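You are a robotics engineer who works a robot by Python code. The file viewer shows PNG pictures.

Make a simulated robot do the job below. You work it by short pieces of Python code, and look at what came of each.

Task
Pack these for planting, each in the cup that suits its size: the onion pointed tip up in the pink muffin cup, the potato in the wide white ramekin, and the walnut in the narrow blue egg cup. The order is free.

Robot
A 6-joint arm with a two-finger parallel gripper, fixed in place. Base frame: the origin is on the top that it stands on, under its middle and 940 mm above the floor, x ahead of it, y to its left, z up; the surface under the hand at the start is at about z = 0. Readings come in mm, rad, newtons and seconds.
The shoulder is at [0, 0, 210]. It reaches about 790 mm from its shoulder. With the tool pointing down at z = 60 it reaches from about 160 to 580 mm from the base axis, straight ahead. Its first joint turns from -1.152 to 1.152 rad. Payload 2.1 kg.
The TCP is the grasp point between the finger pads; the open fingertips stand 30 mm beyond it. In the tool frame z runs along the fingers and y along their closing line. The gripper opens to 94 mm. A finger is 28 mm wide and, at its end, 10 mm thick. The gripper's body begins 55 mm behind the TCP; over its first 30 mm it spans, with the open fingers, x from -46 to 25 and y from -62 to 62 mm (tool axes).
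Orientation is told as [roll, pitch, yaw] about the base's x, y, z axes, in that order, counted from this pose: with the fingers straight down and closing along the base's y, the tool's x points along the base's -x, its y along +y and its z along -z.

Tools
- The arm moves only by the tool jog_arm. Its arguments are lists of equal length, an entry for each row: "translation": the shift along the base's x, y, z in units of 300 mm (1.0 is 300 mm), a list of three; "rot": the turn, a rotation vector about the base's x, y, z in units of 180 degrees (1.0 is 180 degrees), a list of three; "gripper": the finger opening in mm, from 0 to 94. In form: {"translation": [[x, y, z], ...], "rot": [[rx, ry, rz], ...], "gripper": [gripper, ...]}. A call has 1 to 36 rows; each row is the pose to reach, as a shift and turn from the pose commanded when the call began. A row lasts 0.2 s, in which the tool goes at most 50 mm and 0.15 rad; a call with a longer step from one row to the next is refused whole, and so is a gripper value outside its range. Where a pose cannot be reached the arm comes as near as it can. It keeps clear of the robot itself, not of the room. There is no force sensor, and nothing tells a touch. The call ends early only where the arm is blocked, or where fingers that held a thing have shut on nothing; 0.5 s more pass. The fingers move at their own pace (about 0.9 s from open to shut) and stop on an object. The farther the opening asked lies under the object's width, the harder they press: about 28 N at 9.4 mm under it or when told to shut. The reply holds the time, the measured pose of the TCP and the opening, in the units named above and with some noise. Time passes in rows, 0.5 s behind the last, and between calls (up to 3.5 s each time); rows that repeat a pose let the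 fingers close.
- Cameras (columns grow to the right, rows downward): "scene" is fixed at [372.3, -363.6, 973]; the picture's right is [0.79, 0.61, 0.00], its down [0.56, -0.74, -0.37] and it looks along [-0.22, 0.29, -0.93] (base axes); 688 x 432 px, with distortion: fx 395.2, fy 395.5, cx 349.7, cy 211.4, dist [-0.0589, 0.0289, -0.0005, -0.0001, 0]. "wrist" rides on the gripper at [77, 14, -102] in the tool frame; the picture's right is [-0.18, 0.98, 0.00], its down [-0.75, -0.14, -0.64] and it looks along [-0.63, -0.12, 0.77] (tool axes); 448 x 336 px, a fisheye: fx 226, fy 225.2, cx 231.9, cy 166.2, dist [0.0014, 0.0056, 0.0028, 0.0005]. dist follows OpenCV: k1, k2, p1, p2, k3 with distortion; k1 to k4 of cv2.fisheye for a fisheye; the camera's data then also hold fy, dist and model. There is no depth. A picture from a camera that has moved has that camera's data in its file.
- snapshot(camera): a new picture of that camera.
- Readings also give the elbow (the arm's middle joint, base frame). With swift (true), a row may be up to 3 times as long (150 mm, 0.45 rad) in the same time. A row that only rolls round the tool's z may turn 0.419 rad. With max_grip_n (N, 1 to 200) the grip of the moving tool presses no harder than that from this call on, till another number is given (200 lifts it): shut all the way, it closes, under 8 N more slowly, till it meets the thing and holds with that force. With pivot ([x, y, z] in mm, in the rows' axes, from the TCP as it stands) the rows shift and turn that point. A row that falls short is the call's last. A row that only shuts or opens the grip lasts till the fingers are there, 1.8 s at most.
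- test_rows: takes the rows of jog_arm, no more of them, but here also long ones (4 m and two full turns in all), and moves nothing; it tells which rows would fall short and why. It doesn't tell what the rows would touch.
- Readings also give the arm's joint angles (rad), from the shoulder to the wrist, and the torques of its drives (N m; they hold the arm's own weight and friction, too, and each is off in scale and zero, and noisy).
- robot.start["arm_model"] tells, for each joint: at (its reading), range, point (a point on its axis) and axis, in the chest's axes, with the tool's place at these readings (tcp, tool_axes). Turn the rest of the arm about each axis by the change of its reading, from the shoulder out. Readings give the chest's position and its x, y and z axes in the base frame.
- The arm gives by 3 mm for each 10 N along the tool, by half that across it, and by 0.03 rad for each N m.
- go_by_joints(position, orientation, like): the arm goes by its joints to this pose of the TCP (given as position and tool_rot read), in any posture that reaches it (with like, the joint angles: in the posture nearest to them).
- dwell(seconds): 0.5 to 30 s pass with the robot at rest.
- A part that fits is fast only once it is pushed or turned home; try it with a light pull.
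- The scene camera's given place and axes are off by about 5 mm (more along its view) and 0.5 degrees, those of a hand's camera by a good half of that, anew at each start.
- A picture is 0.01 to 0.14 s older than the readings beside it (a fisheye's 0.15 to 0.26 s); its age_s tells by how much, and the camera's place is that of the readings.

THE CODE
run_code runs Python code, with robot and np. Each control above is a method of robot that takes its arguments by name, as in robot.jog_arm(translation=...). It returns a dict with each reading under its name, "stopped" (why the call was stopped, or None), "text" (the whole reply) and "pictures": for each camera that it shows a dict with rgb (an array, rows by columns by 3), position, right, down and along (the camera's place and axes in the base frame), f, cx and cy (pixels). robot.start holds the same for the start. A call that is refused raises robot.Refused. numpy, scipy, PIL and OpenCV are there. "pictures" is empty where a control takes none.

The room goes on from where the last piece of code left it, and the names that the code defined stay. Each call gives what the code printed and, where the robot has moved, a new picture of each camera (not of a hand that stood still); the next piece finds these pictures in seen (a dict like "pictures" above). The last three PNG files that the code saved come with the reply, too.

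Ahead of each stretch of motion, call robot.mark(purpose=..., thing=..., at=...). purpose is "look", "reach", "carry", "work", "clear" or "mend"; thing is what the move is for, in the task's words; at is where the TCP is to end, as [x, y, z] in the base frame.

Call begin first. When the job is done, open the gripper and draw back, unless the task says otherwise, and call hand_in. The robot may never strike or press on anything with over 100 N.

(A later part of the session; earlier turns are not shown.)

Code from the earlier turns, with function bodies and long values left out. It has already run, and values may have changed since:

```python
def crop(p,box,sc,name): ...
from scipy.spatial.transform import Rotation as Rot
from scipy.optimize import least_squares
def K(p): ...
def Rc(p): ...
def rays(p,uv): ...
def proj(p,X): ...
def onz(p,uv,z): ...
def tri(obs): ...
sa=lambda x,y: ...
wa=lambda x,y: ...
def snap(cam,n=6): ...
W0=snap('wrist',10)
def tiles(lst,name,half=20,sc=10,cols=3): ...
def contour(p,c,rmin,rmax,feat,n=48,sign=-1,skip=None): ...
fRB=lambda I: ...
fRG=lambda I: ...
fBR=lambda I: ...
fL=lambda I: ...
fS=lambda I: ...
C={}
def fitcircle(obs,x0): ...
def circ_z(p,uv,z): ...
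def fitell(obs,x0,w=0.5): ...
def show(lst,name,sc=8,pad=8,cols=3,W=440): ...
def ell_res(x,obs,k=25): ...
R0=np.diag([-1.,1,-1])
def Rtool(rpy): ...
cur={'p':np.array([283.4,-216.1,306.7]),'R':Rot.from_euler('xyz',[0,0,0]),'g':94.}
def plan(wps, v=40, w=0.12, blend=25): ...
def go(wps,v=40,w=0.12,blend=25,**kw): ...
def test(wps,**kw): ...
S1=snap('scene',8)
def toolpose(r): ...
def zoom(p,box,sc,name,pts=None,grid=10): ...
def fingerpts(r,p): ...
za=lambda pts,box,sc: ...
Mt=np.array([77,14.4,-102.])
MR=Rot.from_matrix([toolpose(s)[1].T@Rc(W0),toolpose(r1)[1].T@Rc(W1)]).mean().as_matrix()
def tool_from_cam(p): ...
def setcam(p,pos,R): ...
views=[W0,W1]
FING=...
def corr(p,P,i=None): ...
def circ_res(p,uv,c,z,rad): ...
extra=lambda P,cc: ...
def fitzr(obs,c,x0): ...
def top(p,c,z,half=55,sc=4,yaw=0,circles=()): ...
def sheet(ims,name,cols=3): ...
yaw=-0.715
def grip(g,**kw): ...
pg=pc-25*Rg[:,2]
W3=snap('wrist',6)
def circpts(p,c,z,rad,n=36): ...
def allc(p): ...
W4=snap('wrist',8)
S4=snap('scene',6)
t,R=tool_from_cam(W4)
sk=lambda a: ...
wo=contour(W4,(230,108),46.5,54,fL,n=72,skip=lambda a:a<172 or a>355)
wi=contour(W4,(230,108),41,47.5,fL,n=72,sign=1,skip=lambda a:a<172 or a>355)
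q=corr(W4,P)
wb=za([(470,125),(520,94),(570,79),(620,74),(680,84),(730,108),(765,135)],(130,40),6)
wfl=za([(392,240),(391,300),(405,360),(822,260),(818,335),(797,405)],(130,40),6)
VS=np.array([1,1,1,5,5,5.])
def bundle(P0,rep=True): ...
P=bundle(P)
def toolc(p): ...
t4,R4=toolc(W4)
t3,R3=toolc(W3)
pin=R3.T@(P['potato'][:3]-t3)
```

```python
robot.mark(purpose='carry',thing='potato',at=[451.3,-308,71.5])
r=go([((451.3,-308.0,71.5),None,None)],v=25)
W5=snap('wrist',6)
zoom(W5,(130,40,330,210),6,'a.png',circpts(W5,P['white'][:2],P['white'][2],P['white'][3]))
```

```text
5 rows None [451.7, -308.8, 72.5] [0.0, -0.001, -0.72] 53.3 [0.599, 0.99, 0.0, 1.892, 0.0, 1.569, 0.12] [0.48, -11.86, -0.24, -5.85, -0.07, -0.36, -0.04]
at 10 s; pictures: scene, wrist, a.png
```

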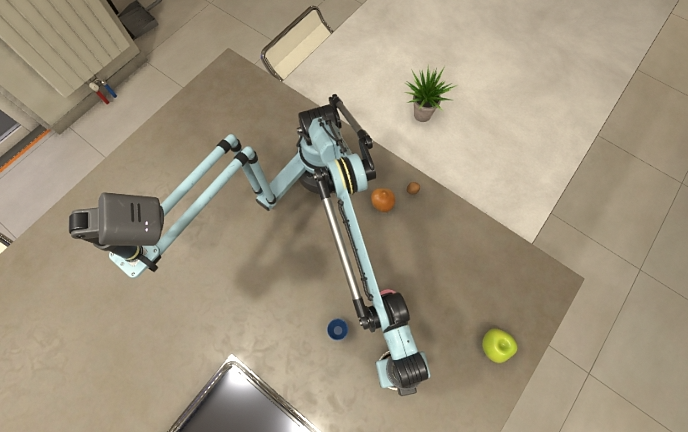

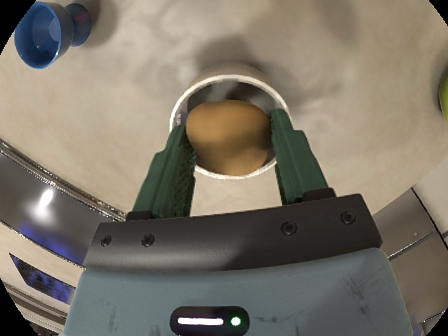

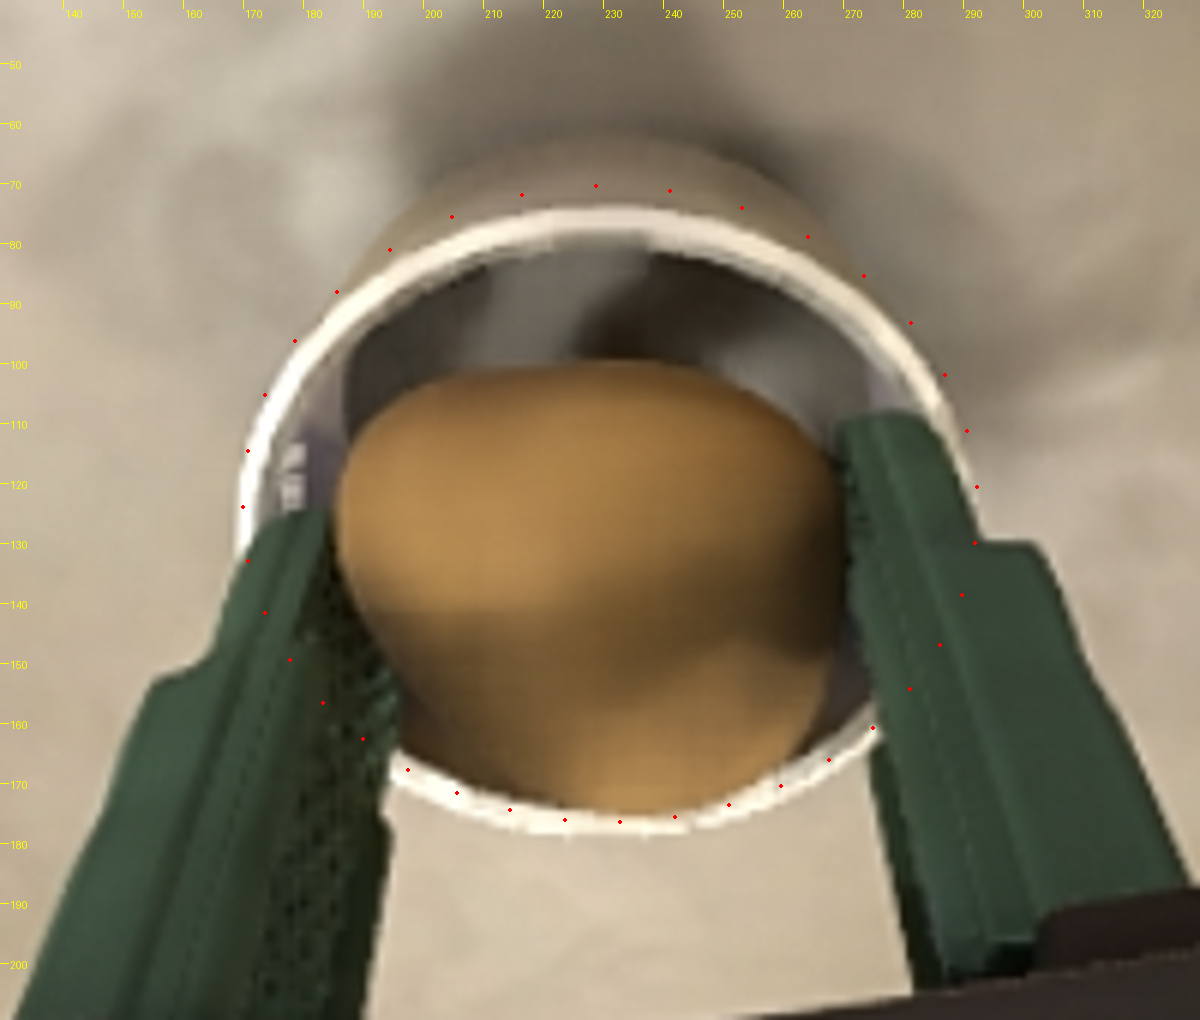

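```python
wo5=np.vstack([contour(W5,(230,132),55,66,fL,n=72,skip=lambda a:not 183<a<340),za([(400,787),(450,811),(520,830),(600,839),(680,832),(750,817),(820,787),(865,757)],(130,40),6)])
t5,R5=tool_from_cam(W5); q=corr(W5,P)
for z in (38,40,42,44):
    a=circ_z(q,wo5,z); print(z,a,'in tool',R5.T@(np.r_[a[:2],z]-t5))
print(t5)
S5=snap('scene',6)
tiles([(S1,(396,369)),(S4,(396,369)),(S5,(396,369))],'a.png',25,9)
```

```text
38 [ 454.16 -311.24   43.95] in tool [-3.66 -0.75 35.06]
40 [ 453.42 -310.27   43.3 ] in tool [-2.46 -0.51 33.06]
42 [ 452.67 -309.3    42.66] in tool [-1.26 -0.28 31.06]
44 [ 451.93 -308.33   42.01] in tool [-0.06 -0.04 29.06]
[ 451.95 -308.2    73.06]
at 10 s; pictures: a.png
```

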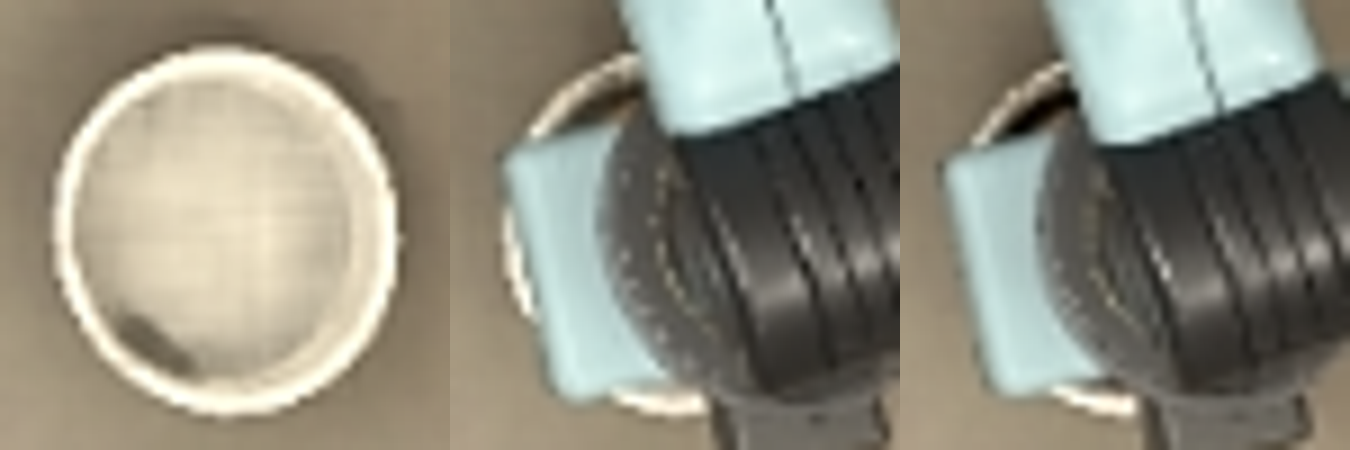

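```python
robot.mark(purpose='clear',thing='potato',at=[451.3,-308,73.5])
r=robot.jog_arm(translation=[[0,0,2/300]]*2,rot=[[0,0,0]]*2,gripper=[58,64]); cur['p']=cur['p']+[0,0,2]; cur['g']=64.
print(r['text'])
W6=snap('wrist',6)
zoom(W6,(130,40,330,210),6,'a.png')
test([((451.3,-308,150),None,70),((187,13,150),(0,0,-0.2),84),((187,13,122),None,None)],blend=45)
```

```text
t: 10.7
position: [451.1, -307.4, 72.7]
tool_rot: [0.0, 0.0, -0.715]
gripper_width: 64.2
joint angles: [0.599, 0.991, 0.0, 1.887, 0.0, 1.571, 0.117]
joint torques: [0.05, -13.27, -0.02, -6.13, 0.07, 0.03, -0.04]
elbow: [171.6, -118.4, 345.1]
joints allow a turn about the tool's z of: [2.793, -2.967]
chest position: [0.4, -0.1, 210.3]
chest axes: [[1.0, 0.0, 0.0], [0.0, 1.0, 0.0], [0.0, 0.0, 1.0]]
16 every row is in reach
at 11 s; pictures: scene, wrist, a.png
```

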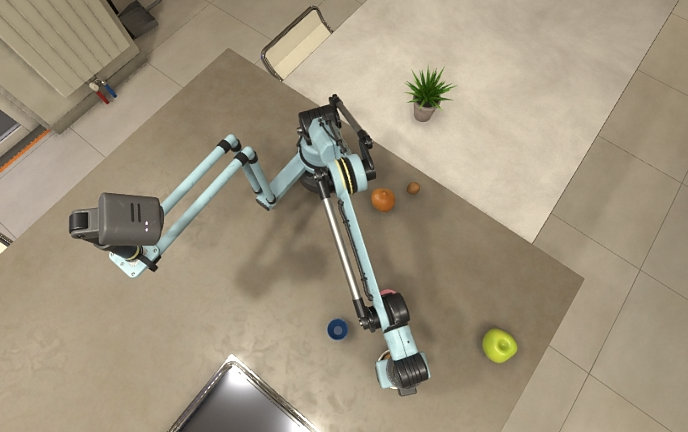

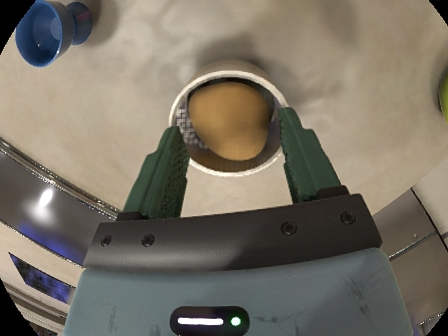

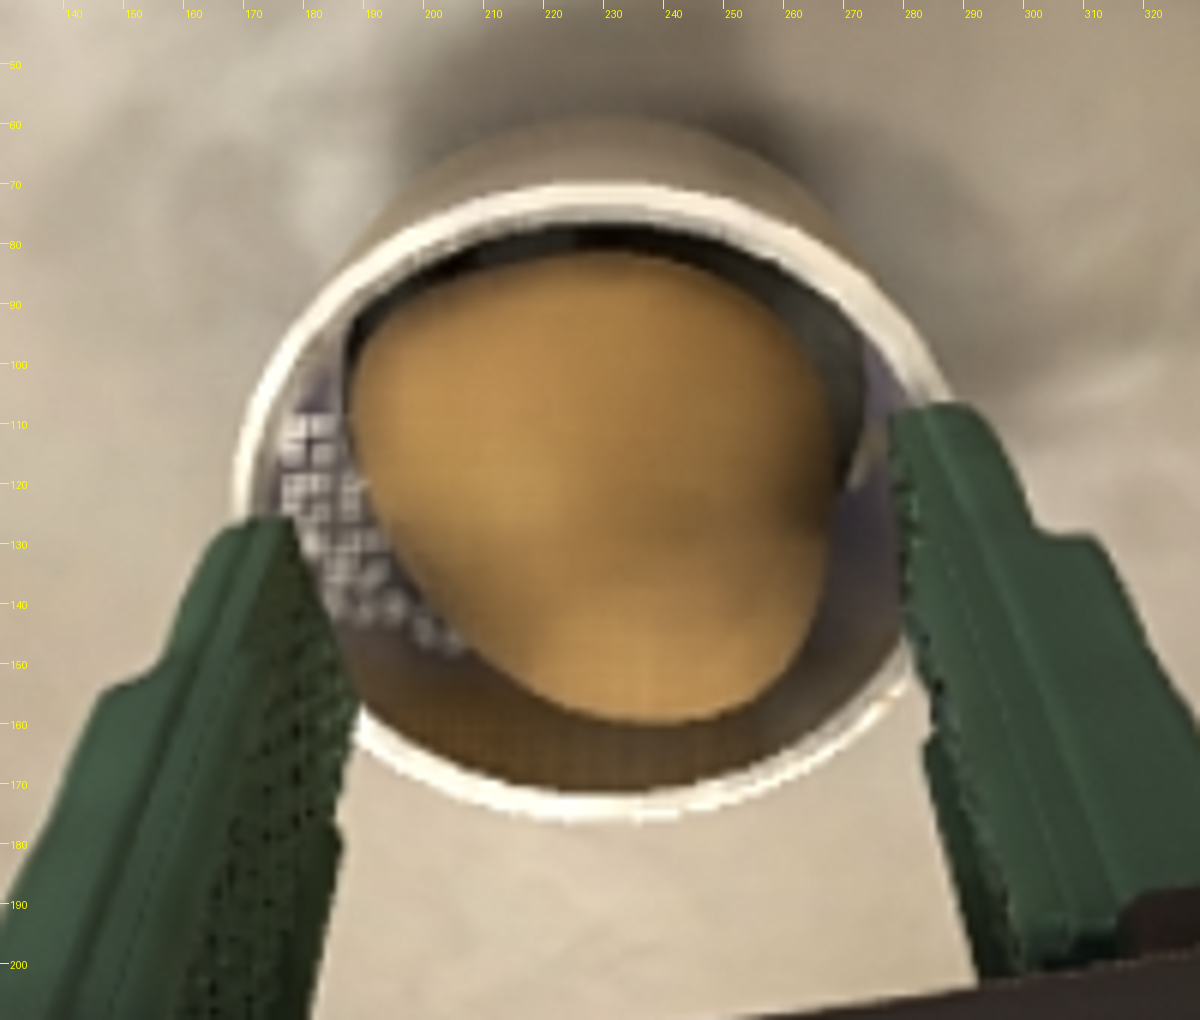

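```python
robot.mark(purpose='reach',thing='onion',at=[187,13,52])
r=go([((451.3,-308,145),None,70),((190,10,140),(0,0,-0.2),84),((187,13,120),None,None)],blend=45)
W7=snap('wrist',8); S7=snap('scene',8)
crop(W7,(0,0,448,336),3,'a.png'); zoom(S7,(310,270,430,400),8,'b.png'); zoom(W7,(180,40,350,160),8,'c.png')
```

```text
15 rows None [187.2, 14.1, 119.9] [0.001, -0.005, -0.202] 83.6 [-0.075, -0.607, 0.0, 1.983, 0.0, 1.566, 0.278] [0.56, -0.77, -0.12, -5.81, 0.14, -0.01, -0.11]
at 14 s; pictures: scene, wrist, a.png, b.png, c.png
```

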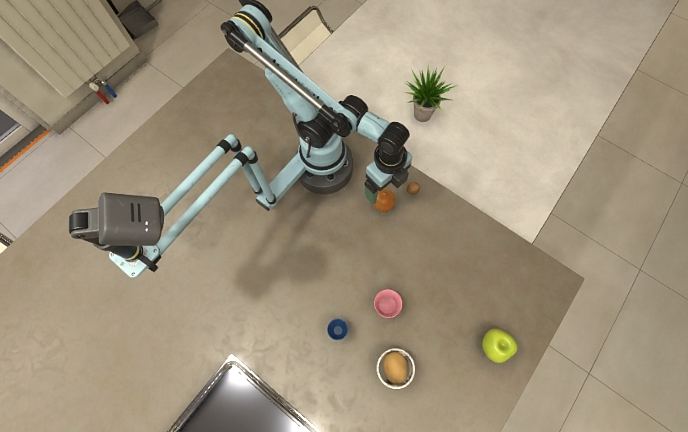

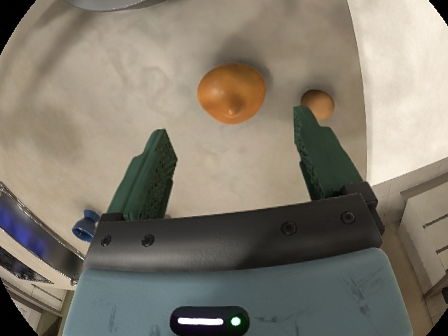

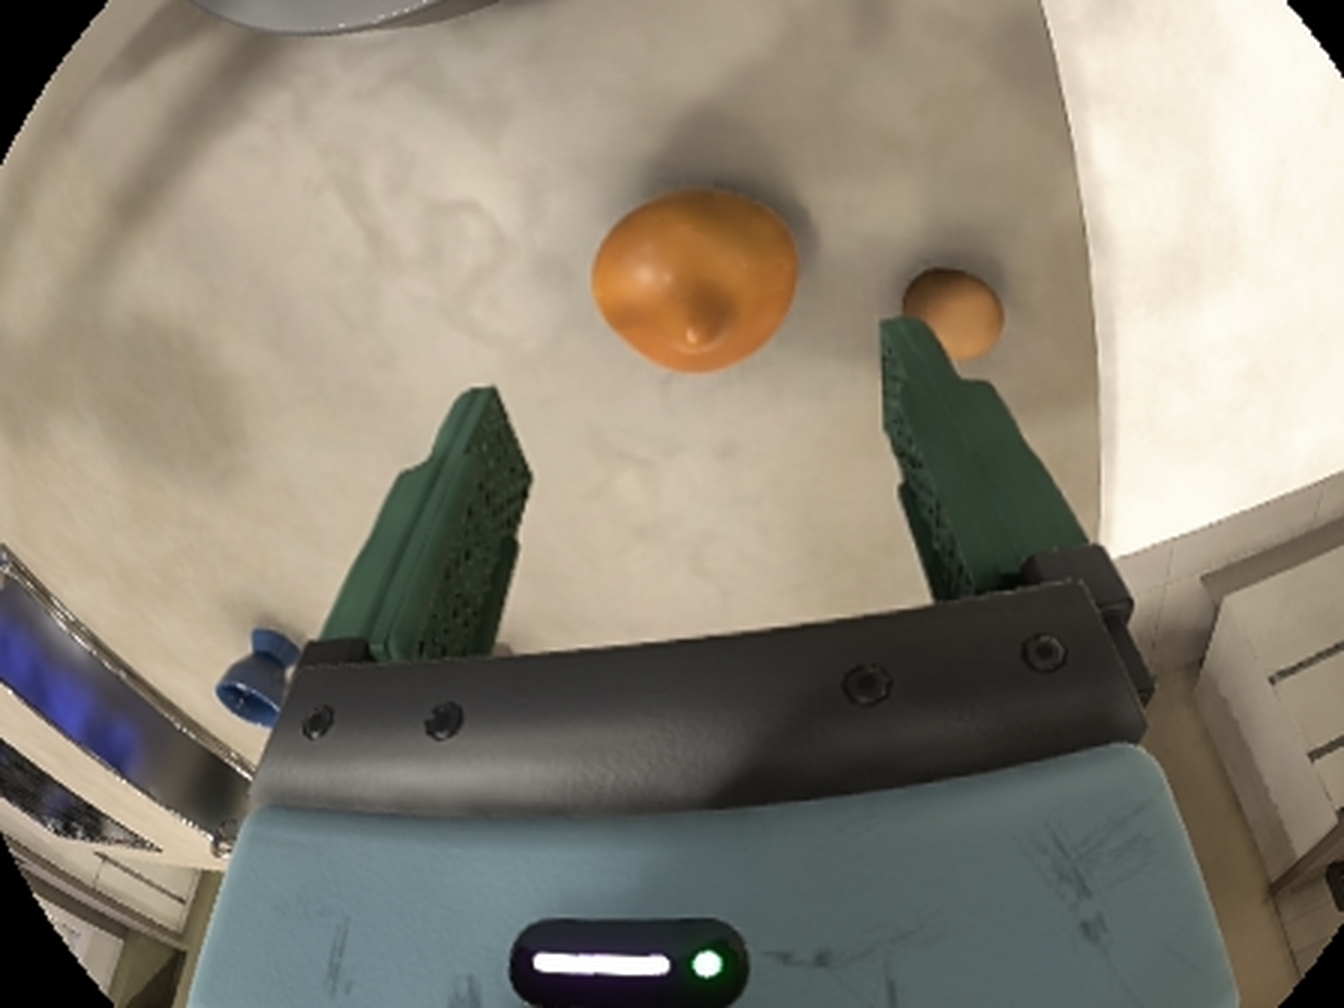

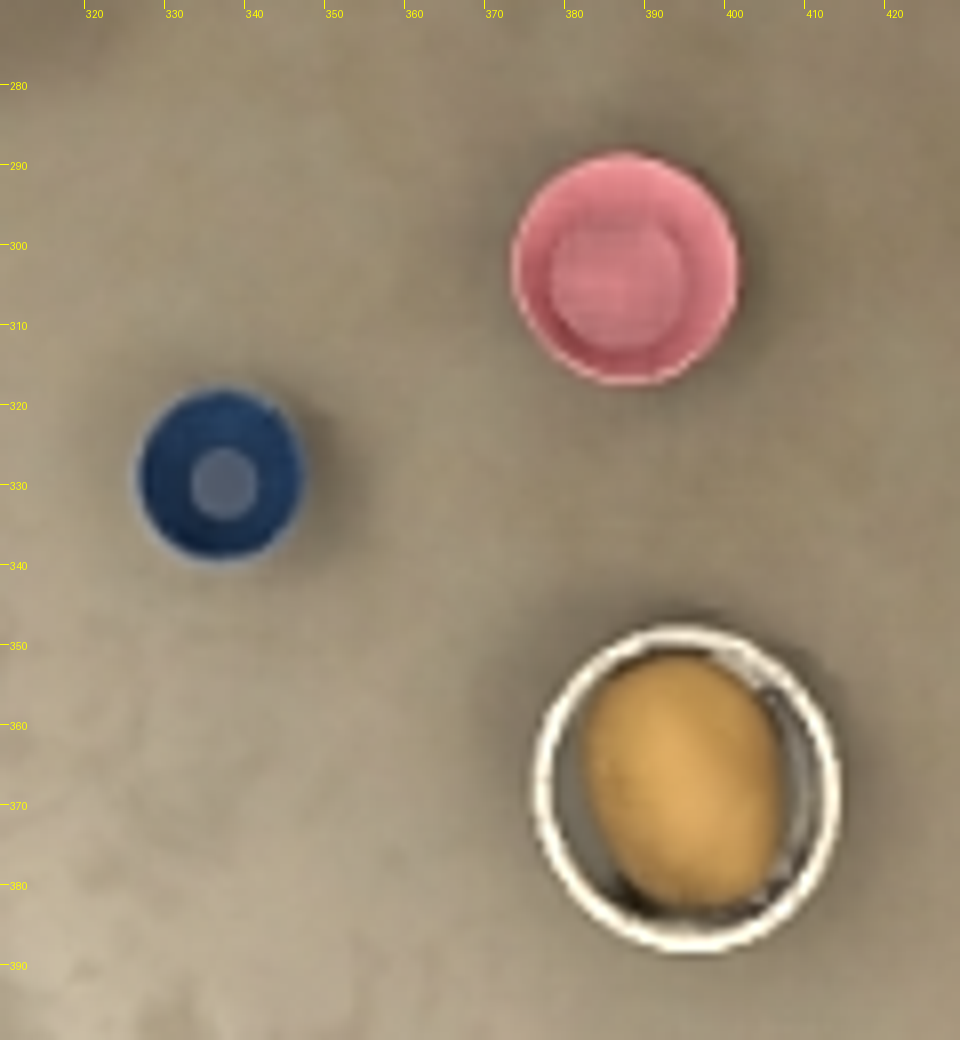

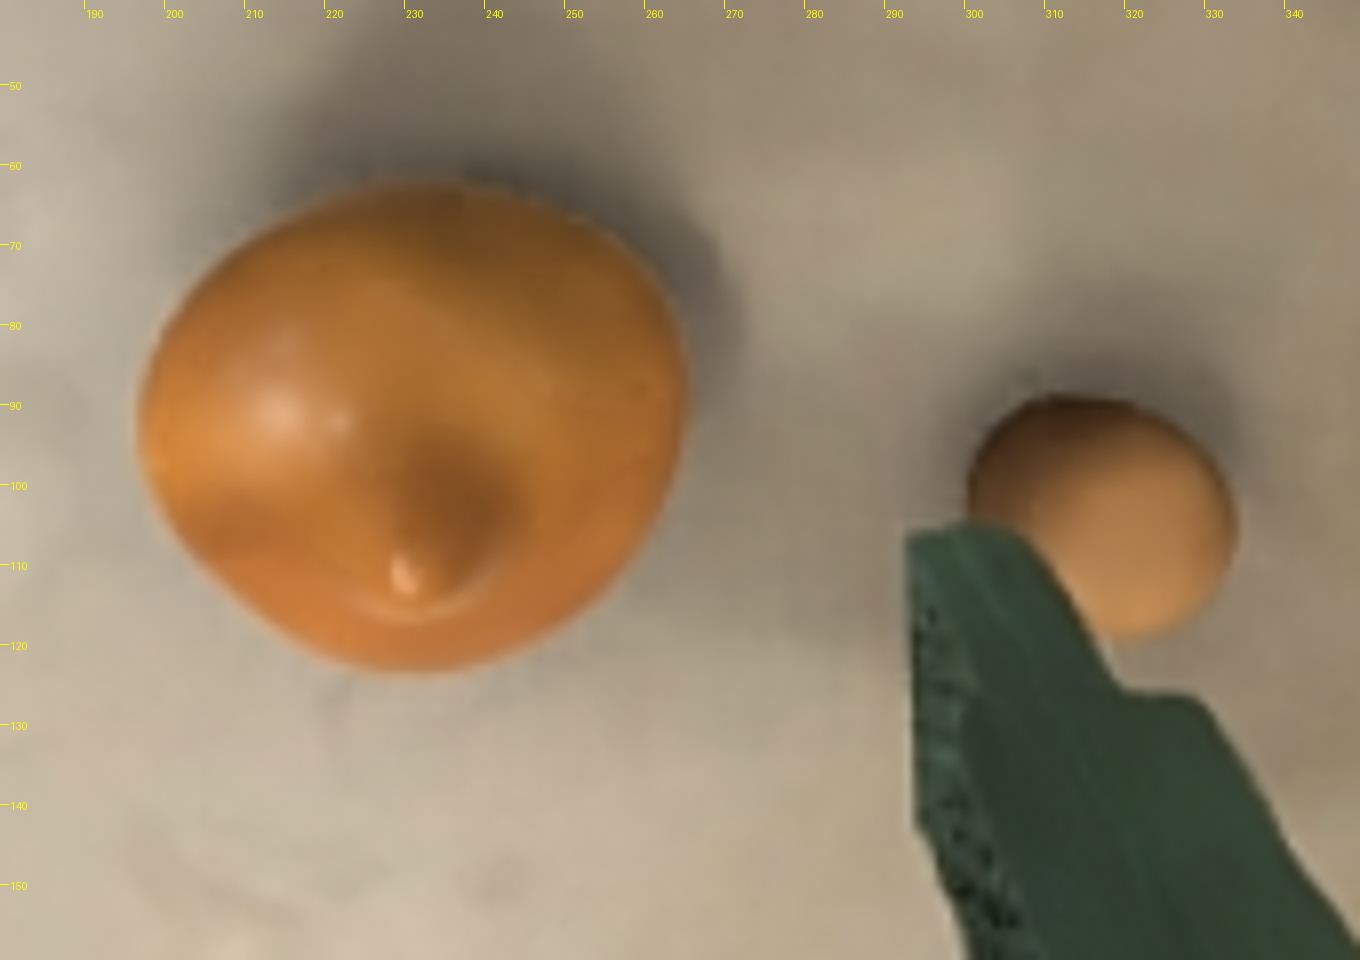

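```python
views.append(W7)
C['onion'].append((W7,contour(W7,(231,92),25,39,fS)))
C['walnut'].append((W7,contour(W7,(317.5,103.5),12,19,fS,skip=lambda a:85<a<185)))
C['onion'][0]=(S1,contour(S1,(383,199),8,15,fRB))
P=bundle(P)
tip=tri([(corr(S1,P),(384.0,192.3)),(corr(W7,P),(231,112.3))]); print('tip',tip)
print(toolc(W7)[0])
obs=[(corr(p,P),uv) for p,uv in C['onion']]; print(fitell(obs,P['onion'],w=0))
obs=[(corr(p,P),uv) for p,uv in C['walnut']]; print(fitell(obs,P['walnut'],w=0))
sheet([top(p,P['onion'][:2],P['onion'][2],yaw=-.2,circles=(30,)) for p in (S1,W0,W7)]+[top(p,P['walnut'][:2],P['walnut'][2],yaw=0) for p in (S1,W0,W7)],'a.png')
```

```text
pink radial 0.02 0.19; pink fisheye 0.05 0.18; pink fisheye -0.12 0.22; pink fisheye 0.06 0.16; blue radial -0.04 0.11; blue fisheye 0.05 0.11; blue fisheye 0.14 0.25; blue fisheye -0.12 0.27; blue fisheye -0.13 0.25; white radial 0.07 0.14; white fisheye -0.14 0.19; white fisheye 0.03 0.19; pinkfloor fisheye -0.04 0.25; pinkfloor fisheye -0.15 0.16; pinkfloor radial 0.28 0.15; bluefoot fisheye 0.04 0.24; bluefoot fisheye -0.03 0.29; bluefoot fisheye -0.02 0.23; potato radial -0.08 0.65; potato fisheye -0.11 0.56; potato fisheye 0.17 0.73; walnut radial 0.07 0.59; walnut fisheye -0.0 0.49; walnut fisheye -0.14 0.44; onion radial 0.46 1.01; onion fisheye 0.43 1.13; onion fisheye -0.52 1.31; 
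sp [-2.57 -0.44  3.07] +- [3.14 2.94 3.16]
sr [-0.73  2.35  1.39] +- [3.21 3.35 2.87]
wp [1.39 0.8  0.36] +- [0.74 0.48 1.  ]
wr [-1.93  4.33 -2.3 ] +- [2.44 2.42 2.4 ]
fing [13.95 28.76  1.06] +- [0.24 0.87 0.39]
pink [ 353.   -197.79   30.31   33.28    2.36   20.69] +- [0.82 0.77 0.85 0.16 0.92 0.2 ]
blue [ 296.25 -318.69   45.4    24.04   -0.77   19.04] +- [0.77 0.78 0.8  0.11 0.88 0.15]
white [ 451.7  -307.52   40.7    42.52] +- [0.93 0.88 1.16 0.24]
potato [ 211.59 -258.55   21.08   36.8    26.46   21.73   -0.72] +- [0.88 0.88 1.63 0.7  0.41 1.66 0.04]
walnut [229.2   93.36  15.43  18.62  16.05  15.53   1.2 ] +- [1.21 1.4  1.55 0.72 0.46 1.41 0.18]
onion [185.88  15.63  21.23  31.9   30.08  22.54  -0.78] +- [1.16 1.19 1.67 0.84 0.72 1.7  0.35]
v0 [ 0.89  0.27 -0.29 -0.65  0.73  0.15] +- [0.79 0.81 0.76 2.95 3.17 2.68]
v1 [ 0.25  0.21 -0.72  0.65  0.02  4.15] +- [0.64 0.68 0.66 3.35 3.62 3.14]
v2 [-1.27 -0.5   1.65  1.26  1.37  0.08] +- [0.77 0.72 0.69 3.88 3.73 3.14]
v3 [ 0.19 -0.01  0.07  4.96  1.87 -0.11] +- [0.71 0.73 0.65 3.33 3.48 4.27]
v4 [ 0.09  0.06  0.54  0.57 -0.63  0.95] +- [0.87 0.89 0.94 4.75 4.8  4.9 ]
tip (array([185.2,  15.9,  62.7]), [array([-0.1,  0. ]), array([0.2, 0.1])])
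[187.25  14.41 119.48]
(array([186.29,  15.68,  20.93,  32.92,  30.61,  -0.  ,  -0.96]), np.float64(0.9373535504990469))
(array([229.15,  93.55,  14.91,  18.13,  15.67,  17.63,   1.11]), np.float64(0.7667225900575033))
at 14 s; pictures: a.png
```

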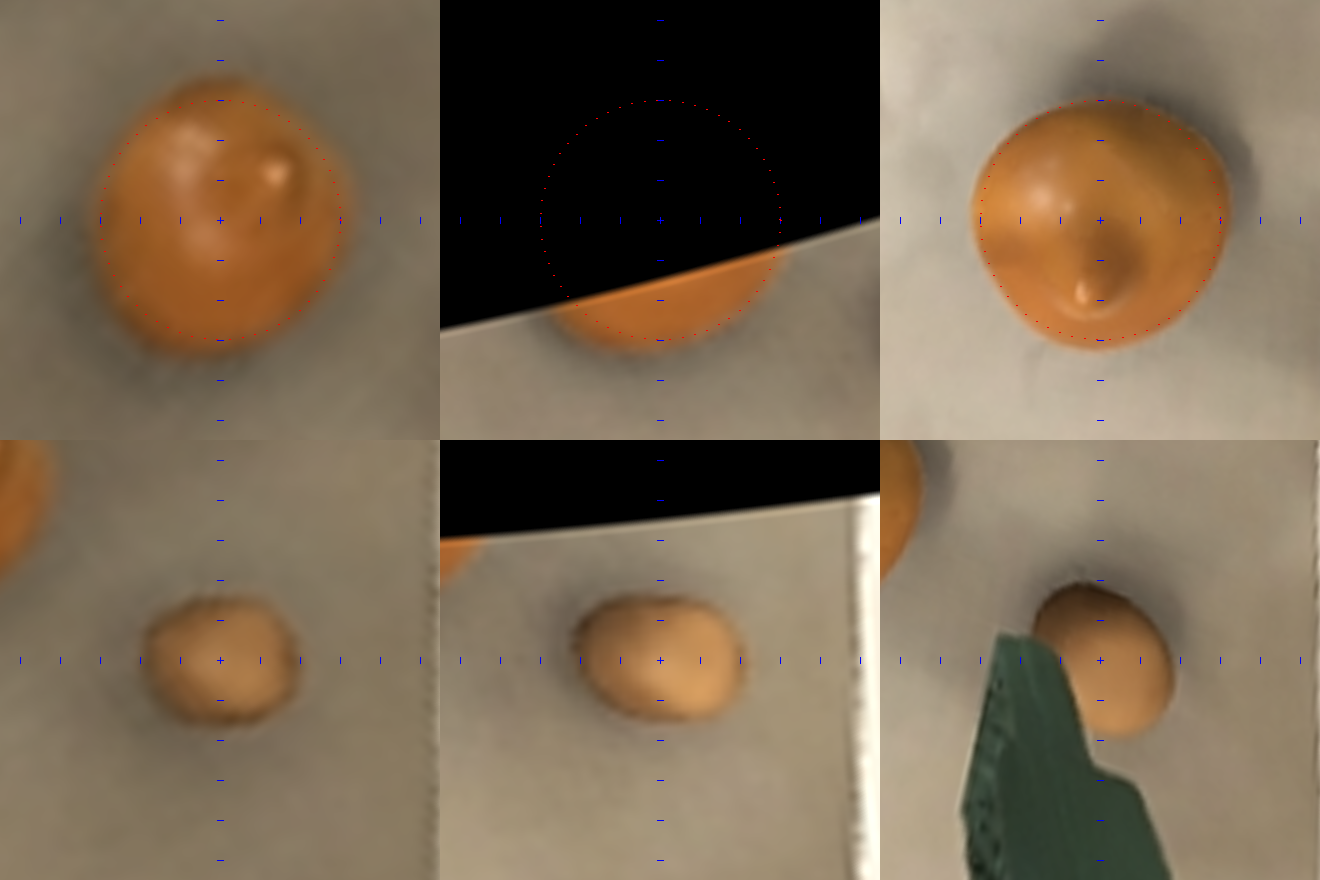

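```python
pg=np.array([185.8,15.3,46.0])
a,_=plan([(pg,(0,0,-0.15),None)],v=32); tr=robot.test_rows(**a)['text']; print(tr)
if 'every row' in tr:
    robot.mark(purpose='reach',thing='onion',at=pg.tolist())
    r=go([(pg,(0,0,-0.15),None)],v=32)
    W8=snap('wrist',6)
    if r['stopped'] is None and np.linalg.norm(np.array(r['position'])-pg)<3:
        r=grip(0,max_grip_n=20)
    W9=snap('wrist',6)
    zoom(W8,(130,60,370,220),6,'a.png'); zoom(W9,(130,60,370,220),6,'b.png')
```

```text
every row is in reach
5 rows None [185.9, 16.2, 45.8] [0.001, -0.005, -0.153] 83.6 [-0.089, -0.166, 0.0, 2.609, 0.0, 1.566, 0.241] [0.51, -2.0, -0.17, -3.68, 0.08, 0.04, -0.06]
grip None [185.9, 16.1, 45.7] [0.001, -0.005, -0.153] 64.0 [-0.1, -2.48, -0.23, -4.17, 0.02, -0.03, -0.04]
at 17 s; pictures: scene, wrist, a.png, b.png
```

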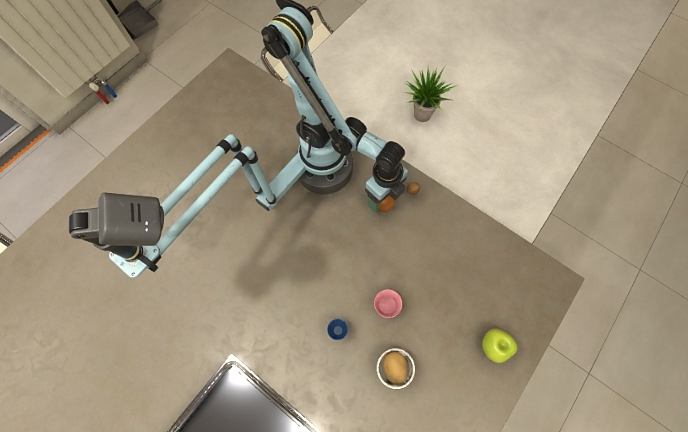

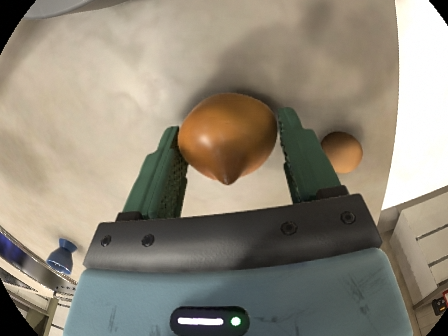

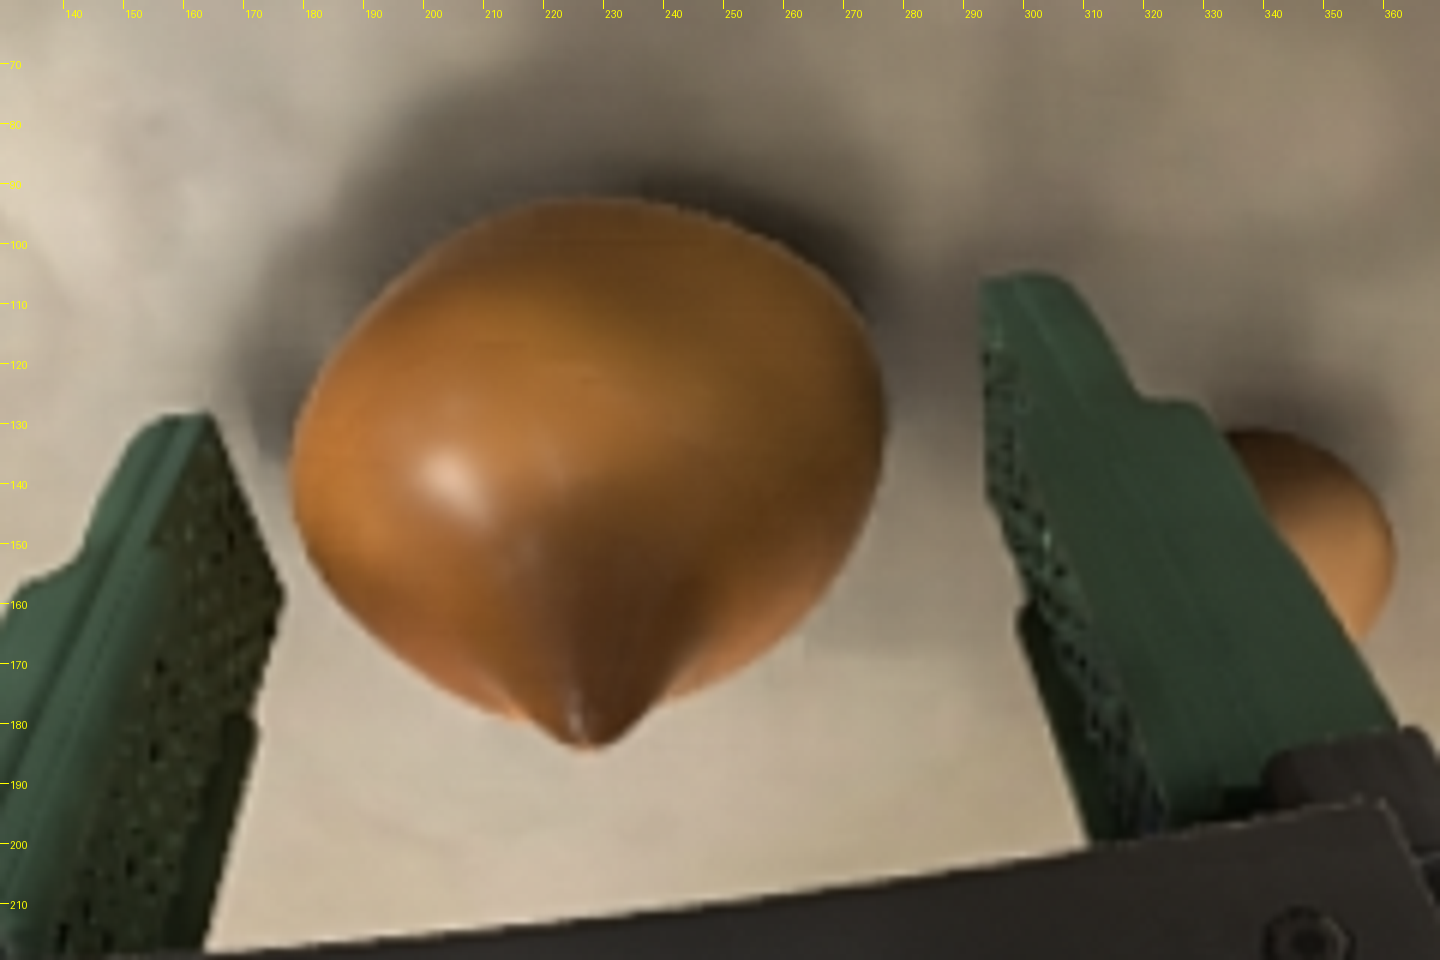

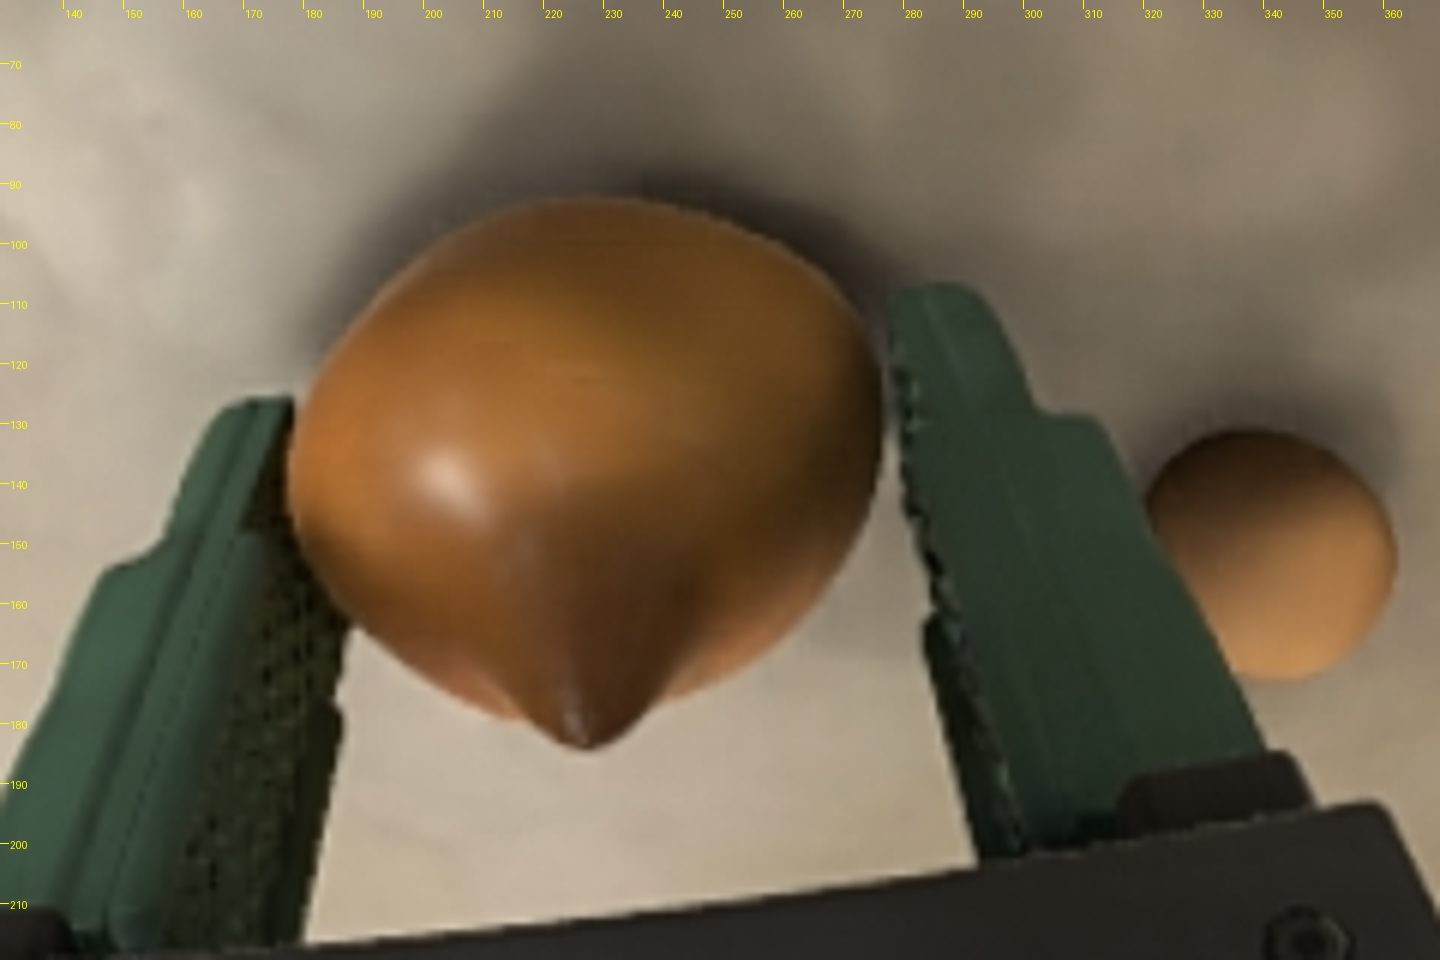

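```python
robot.mark(purpose='carry',thing='onion',at=[353,-197.8,62])
r=go([((189,12,122),None,None),((353,-197.8,125),None,None),((353,-197.8,100),None,None)],blend=40)
W10=snap('wrist',8)
print(tool_from_cam(W10)[0])
zoom(W10,(130,40,330,210),6,'a.png',circpts(W10,P['pink'][:2],P['pink'][2],P['pink'][3]))
```

```text
12 rows stopped in row 6: the held thing left the tool; the commanded pose is now the measured one [261.5, -76.0, 122.2] [-0.002, 0.002, -0.154] 36.6 [0.281, -0.147, 0.0, 2.162, -0.002, 1.571, -0.127] [0.04, -4.59, -0.08, -5.57, 0.01, 0.0, -0.01]
[260.56 -76.67 120.83]
at 20 s; pictures: scene, wrist, a.png
```

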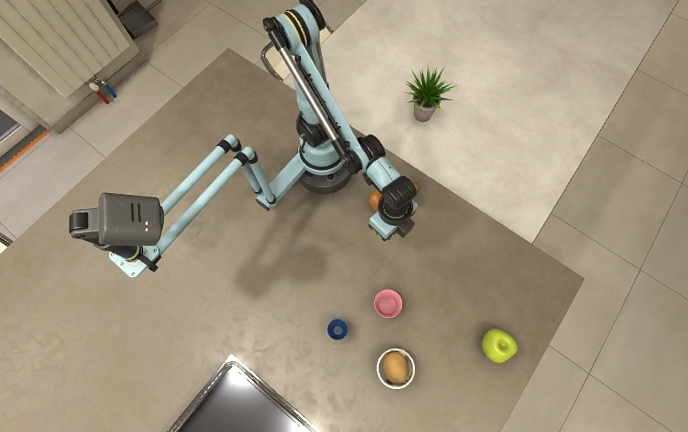

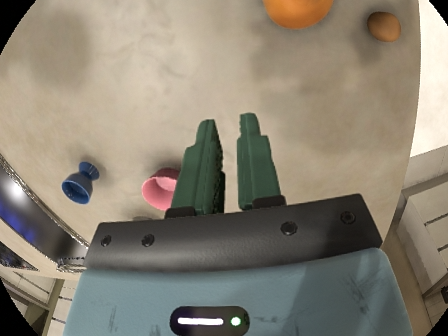

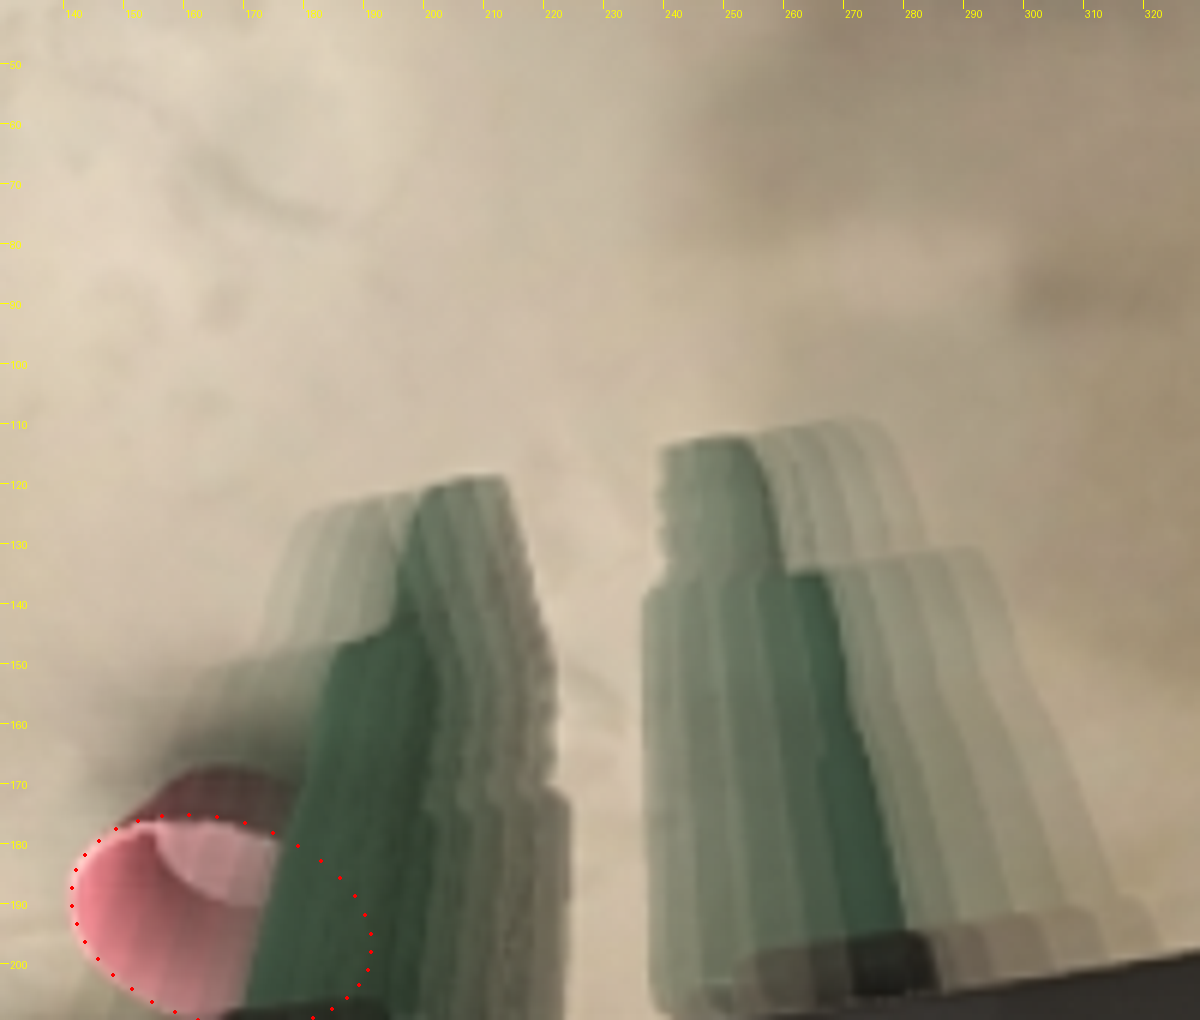

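```python
print(r['text'])
cur.update(p=np.array(r['position'],float),R=Rot.from_euler('xyz',r['tool_rot']),g=16.)
S10=snap('scene',8); W10=snap('wrist',8)
tiles([(S1,(390,199)),(S10,(390,199)),(W10,(298,25))],'a.png',40,6)
zoom(W10,(240,0,420,80),8,'b.png')
uv=contour(W10,(298,-5),25,42,fS,skip=lambda a:not 15<a<165)
x=P['onion']
rr=least_squares(lambda c:ell_res(np.r_[c,x[2:]],[(corr(W10,P),uv)]),x[:2]); print(rr.x,rr.fun.std(),rr.fun.mean())
```

```text
t: 19.0
position: [261.5, -76.0, 122.2]
tool_rot: [-0.002, 0.002, -0.154]
gripper_width: 36.6
joint angles: [0.281, -0.147, 0.0, 2.162, -0.002, 1.571, -0.127]
joint torques: [0.04, -4.59, -0.08, -5.57, 0.01, 0.0, -0.01]
elbow: [-34.1, 9.4, 457.0]
joints allow a turn about the tool's z of: [3.142, -2.793]
chest position: [0.4, -0.1, 210.3]
chest axes: [[1.0, 0.0, 0.0], [0.0, 1.0, 0.0], [0.0, 0.0, 1.0]]
stopped in row 6: the held thing left the tool; the commanded pose is now the measured one
[185.5    6.27] 0.42379871634563315 -0.043167503897374206
at 20 s; pictures: a.png, b.png
```

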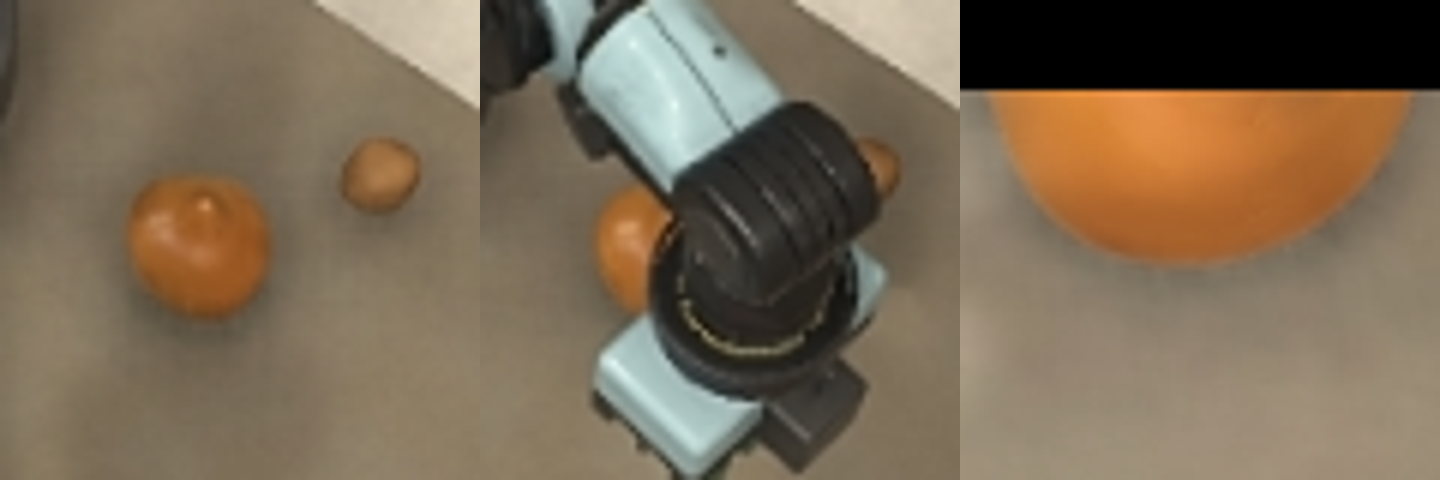

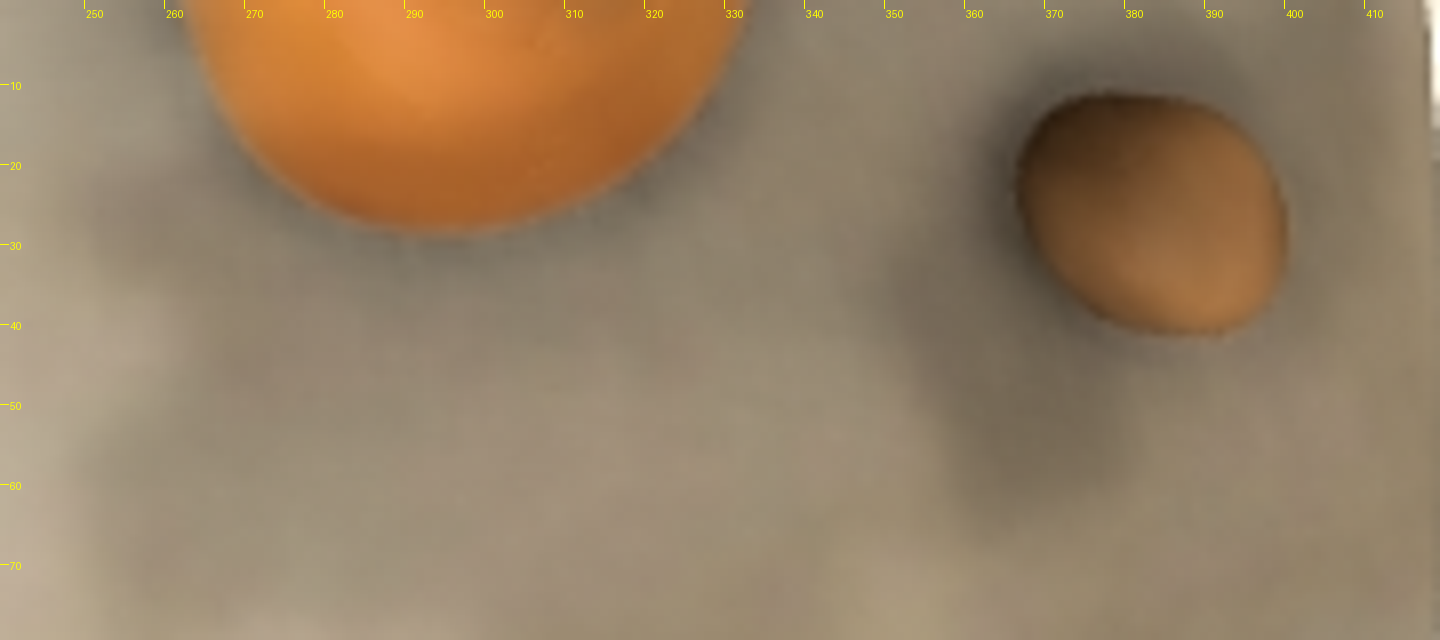

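```python
views.append(W10); C['walnut'].append((W10,contour(W10,(383.5,26),12,21,fS)))
cur['p']=np.array([261.2,-76.2,121.8])
robot.mark(purpose='mend',thing='onion',at=[186,6.5,115])
r=go([((186,6.5,116),(0,0,-0.15),86)],v=30)
W11=snap('wrist',1); W11=snap('wrist',8); S11=snap('scene',8)
zoom(W11,(180,40,350,160),8,'a.png'); zoom(S11,(350,165,430,225),10,'b.png')
```

```text
7 rows None [183.5, 6.2, 116.2] [0.003, -0.004, -0.153] 86.1 [-0.033, -0.62, 0.0, 1.988, 0.003, 1.567, 0.187] [0.46, -0.37, -0.24, -6.02, 0.14, 0.09, -0.06]
at 22 s; pictures: scene, wrist, a.png, b.png
```

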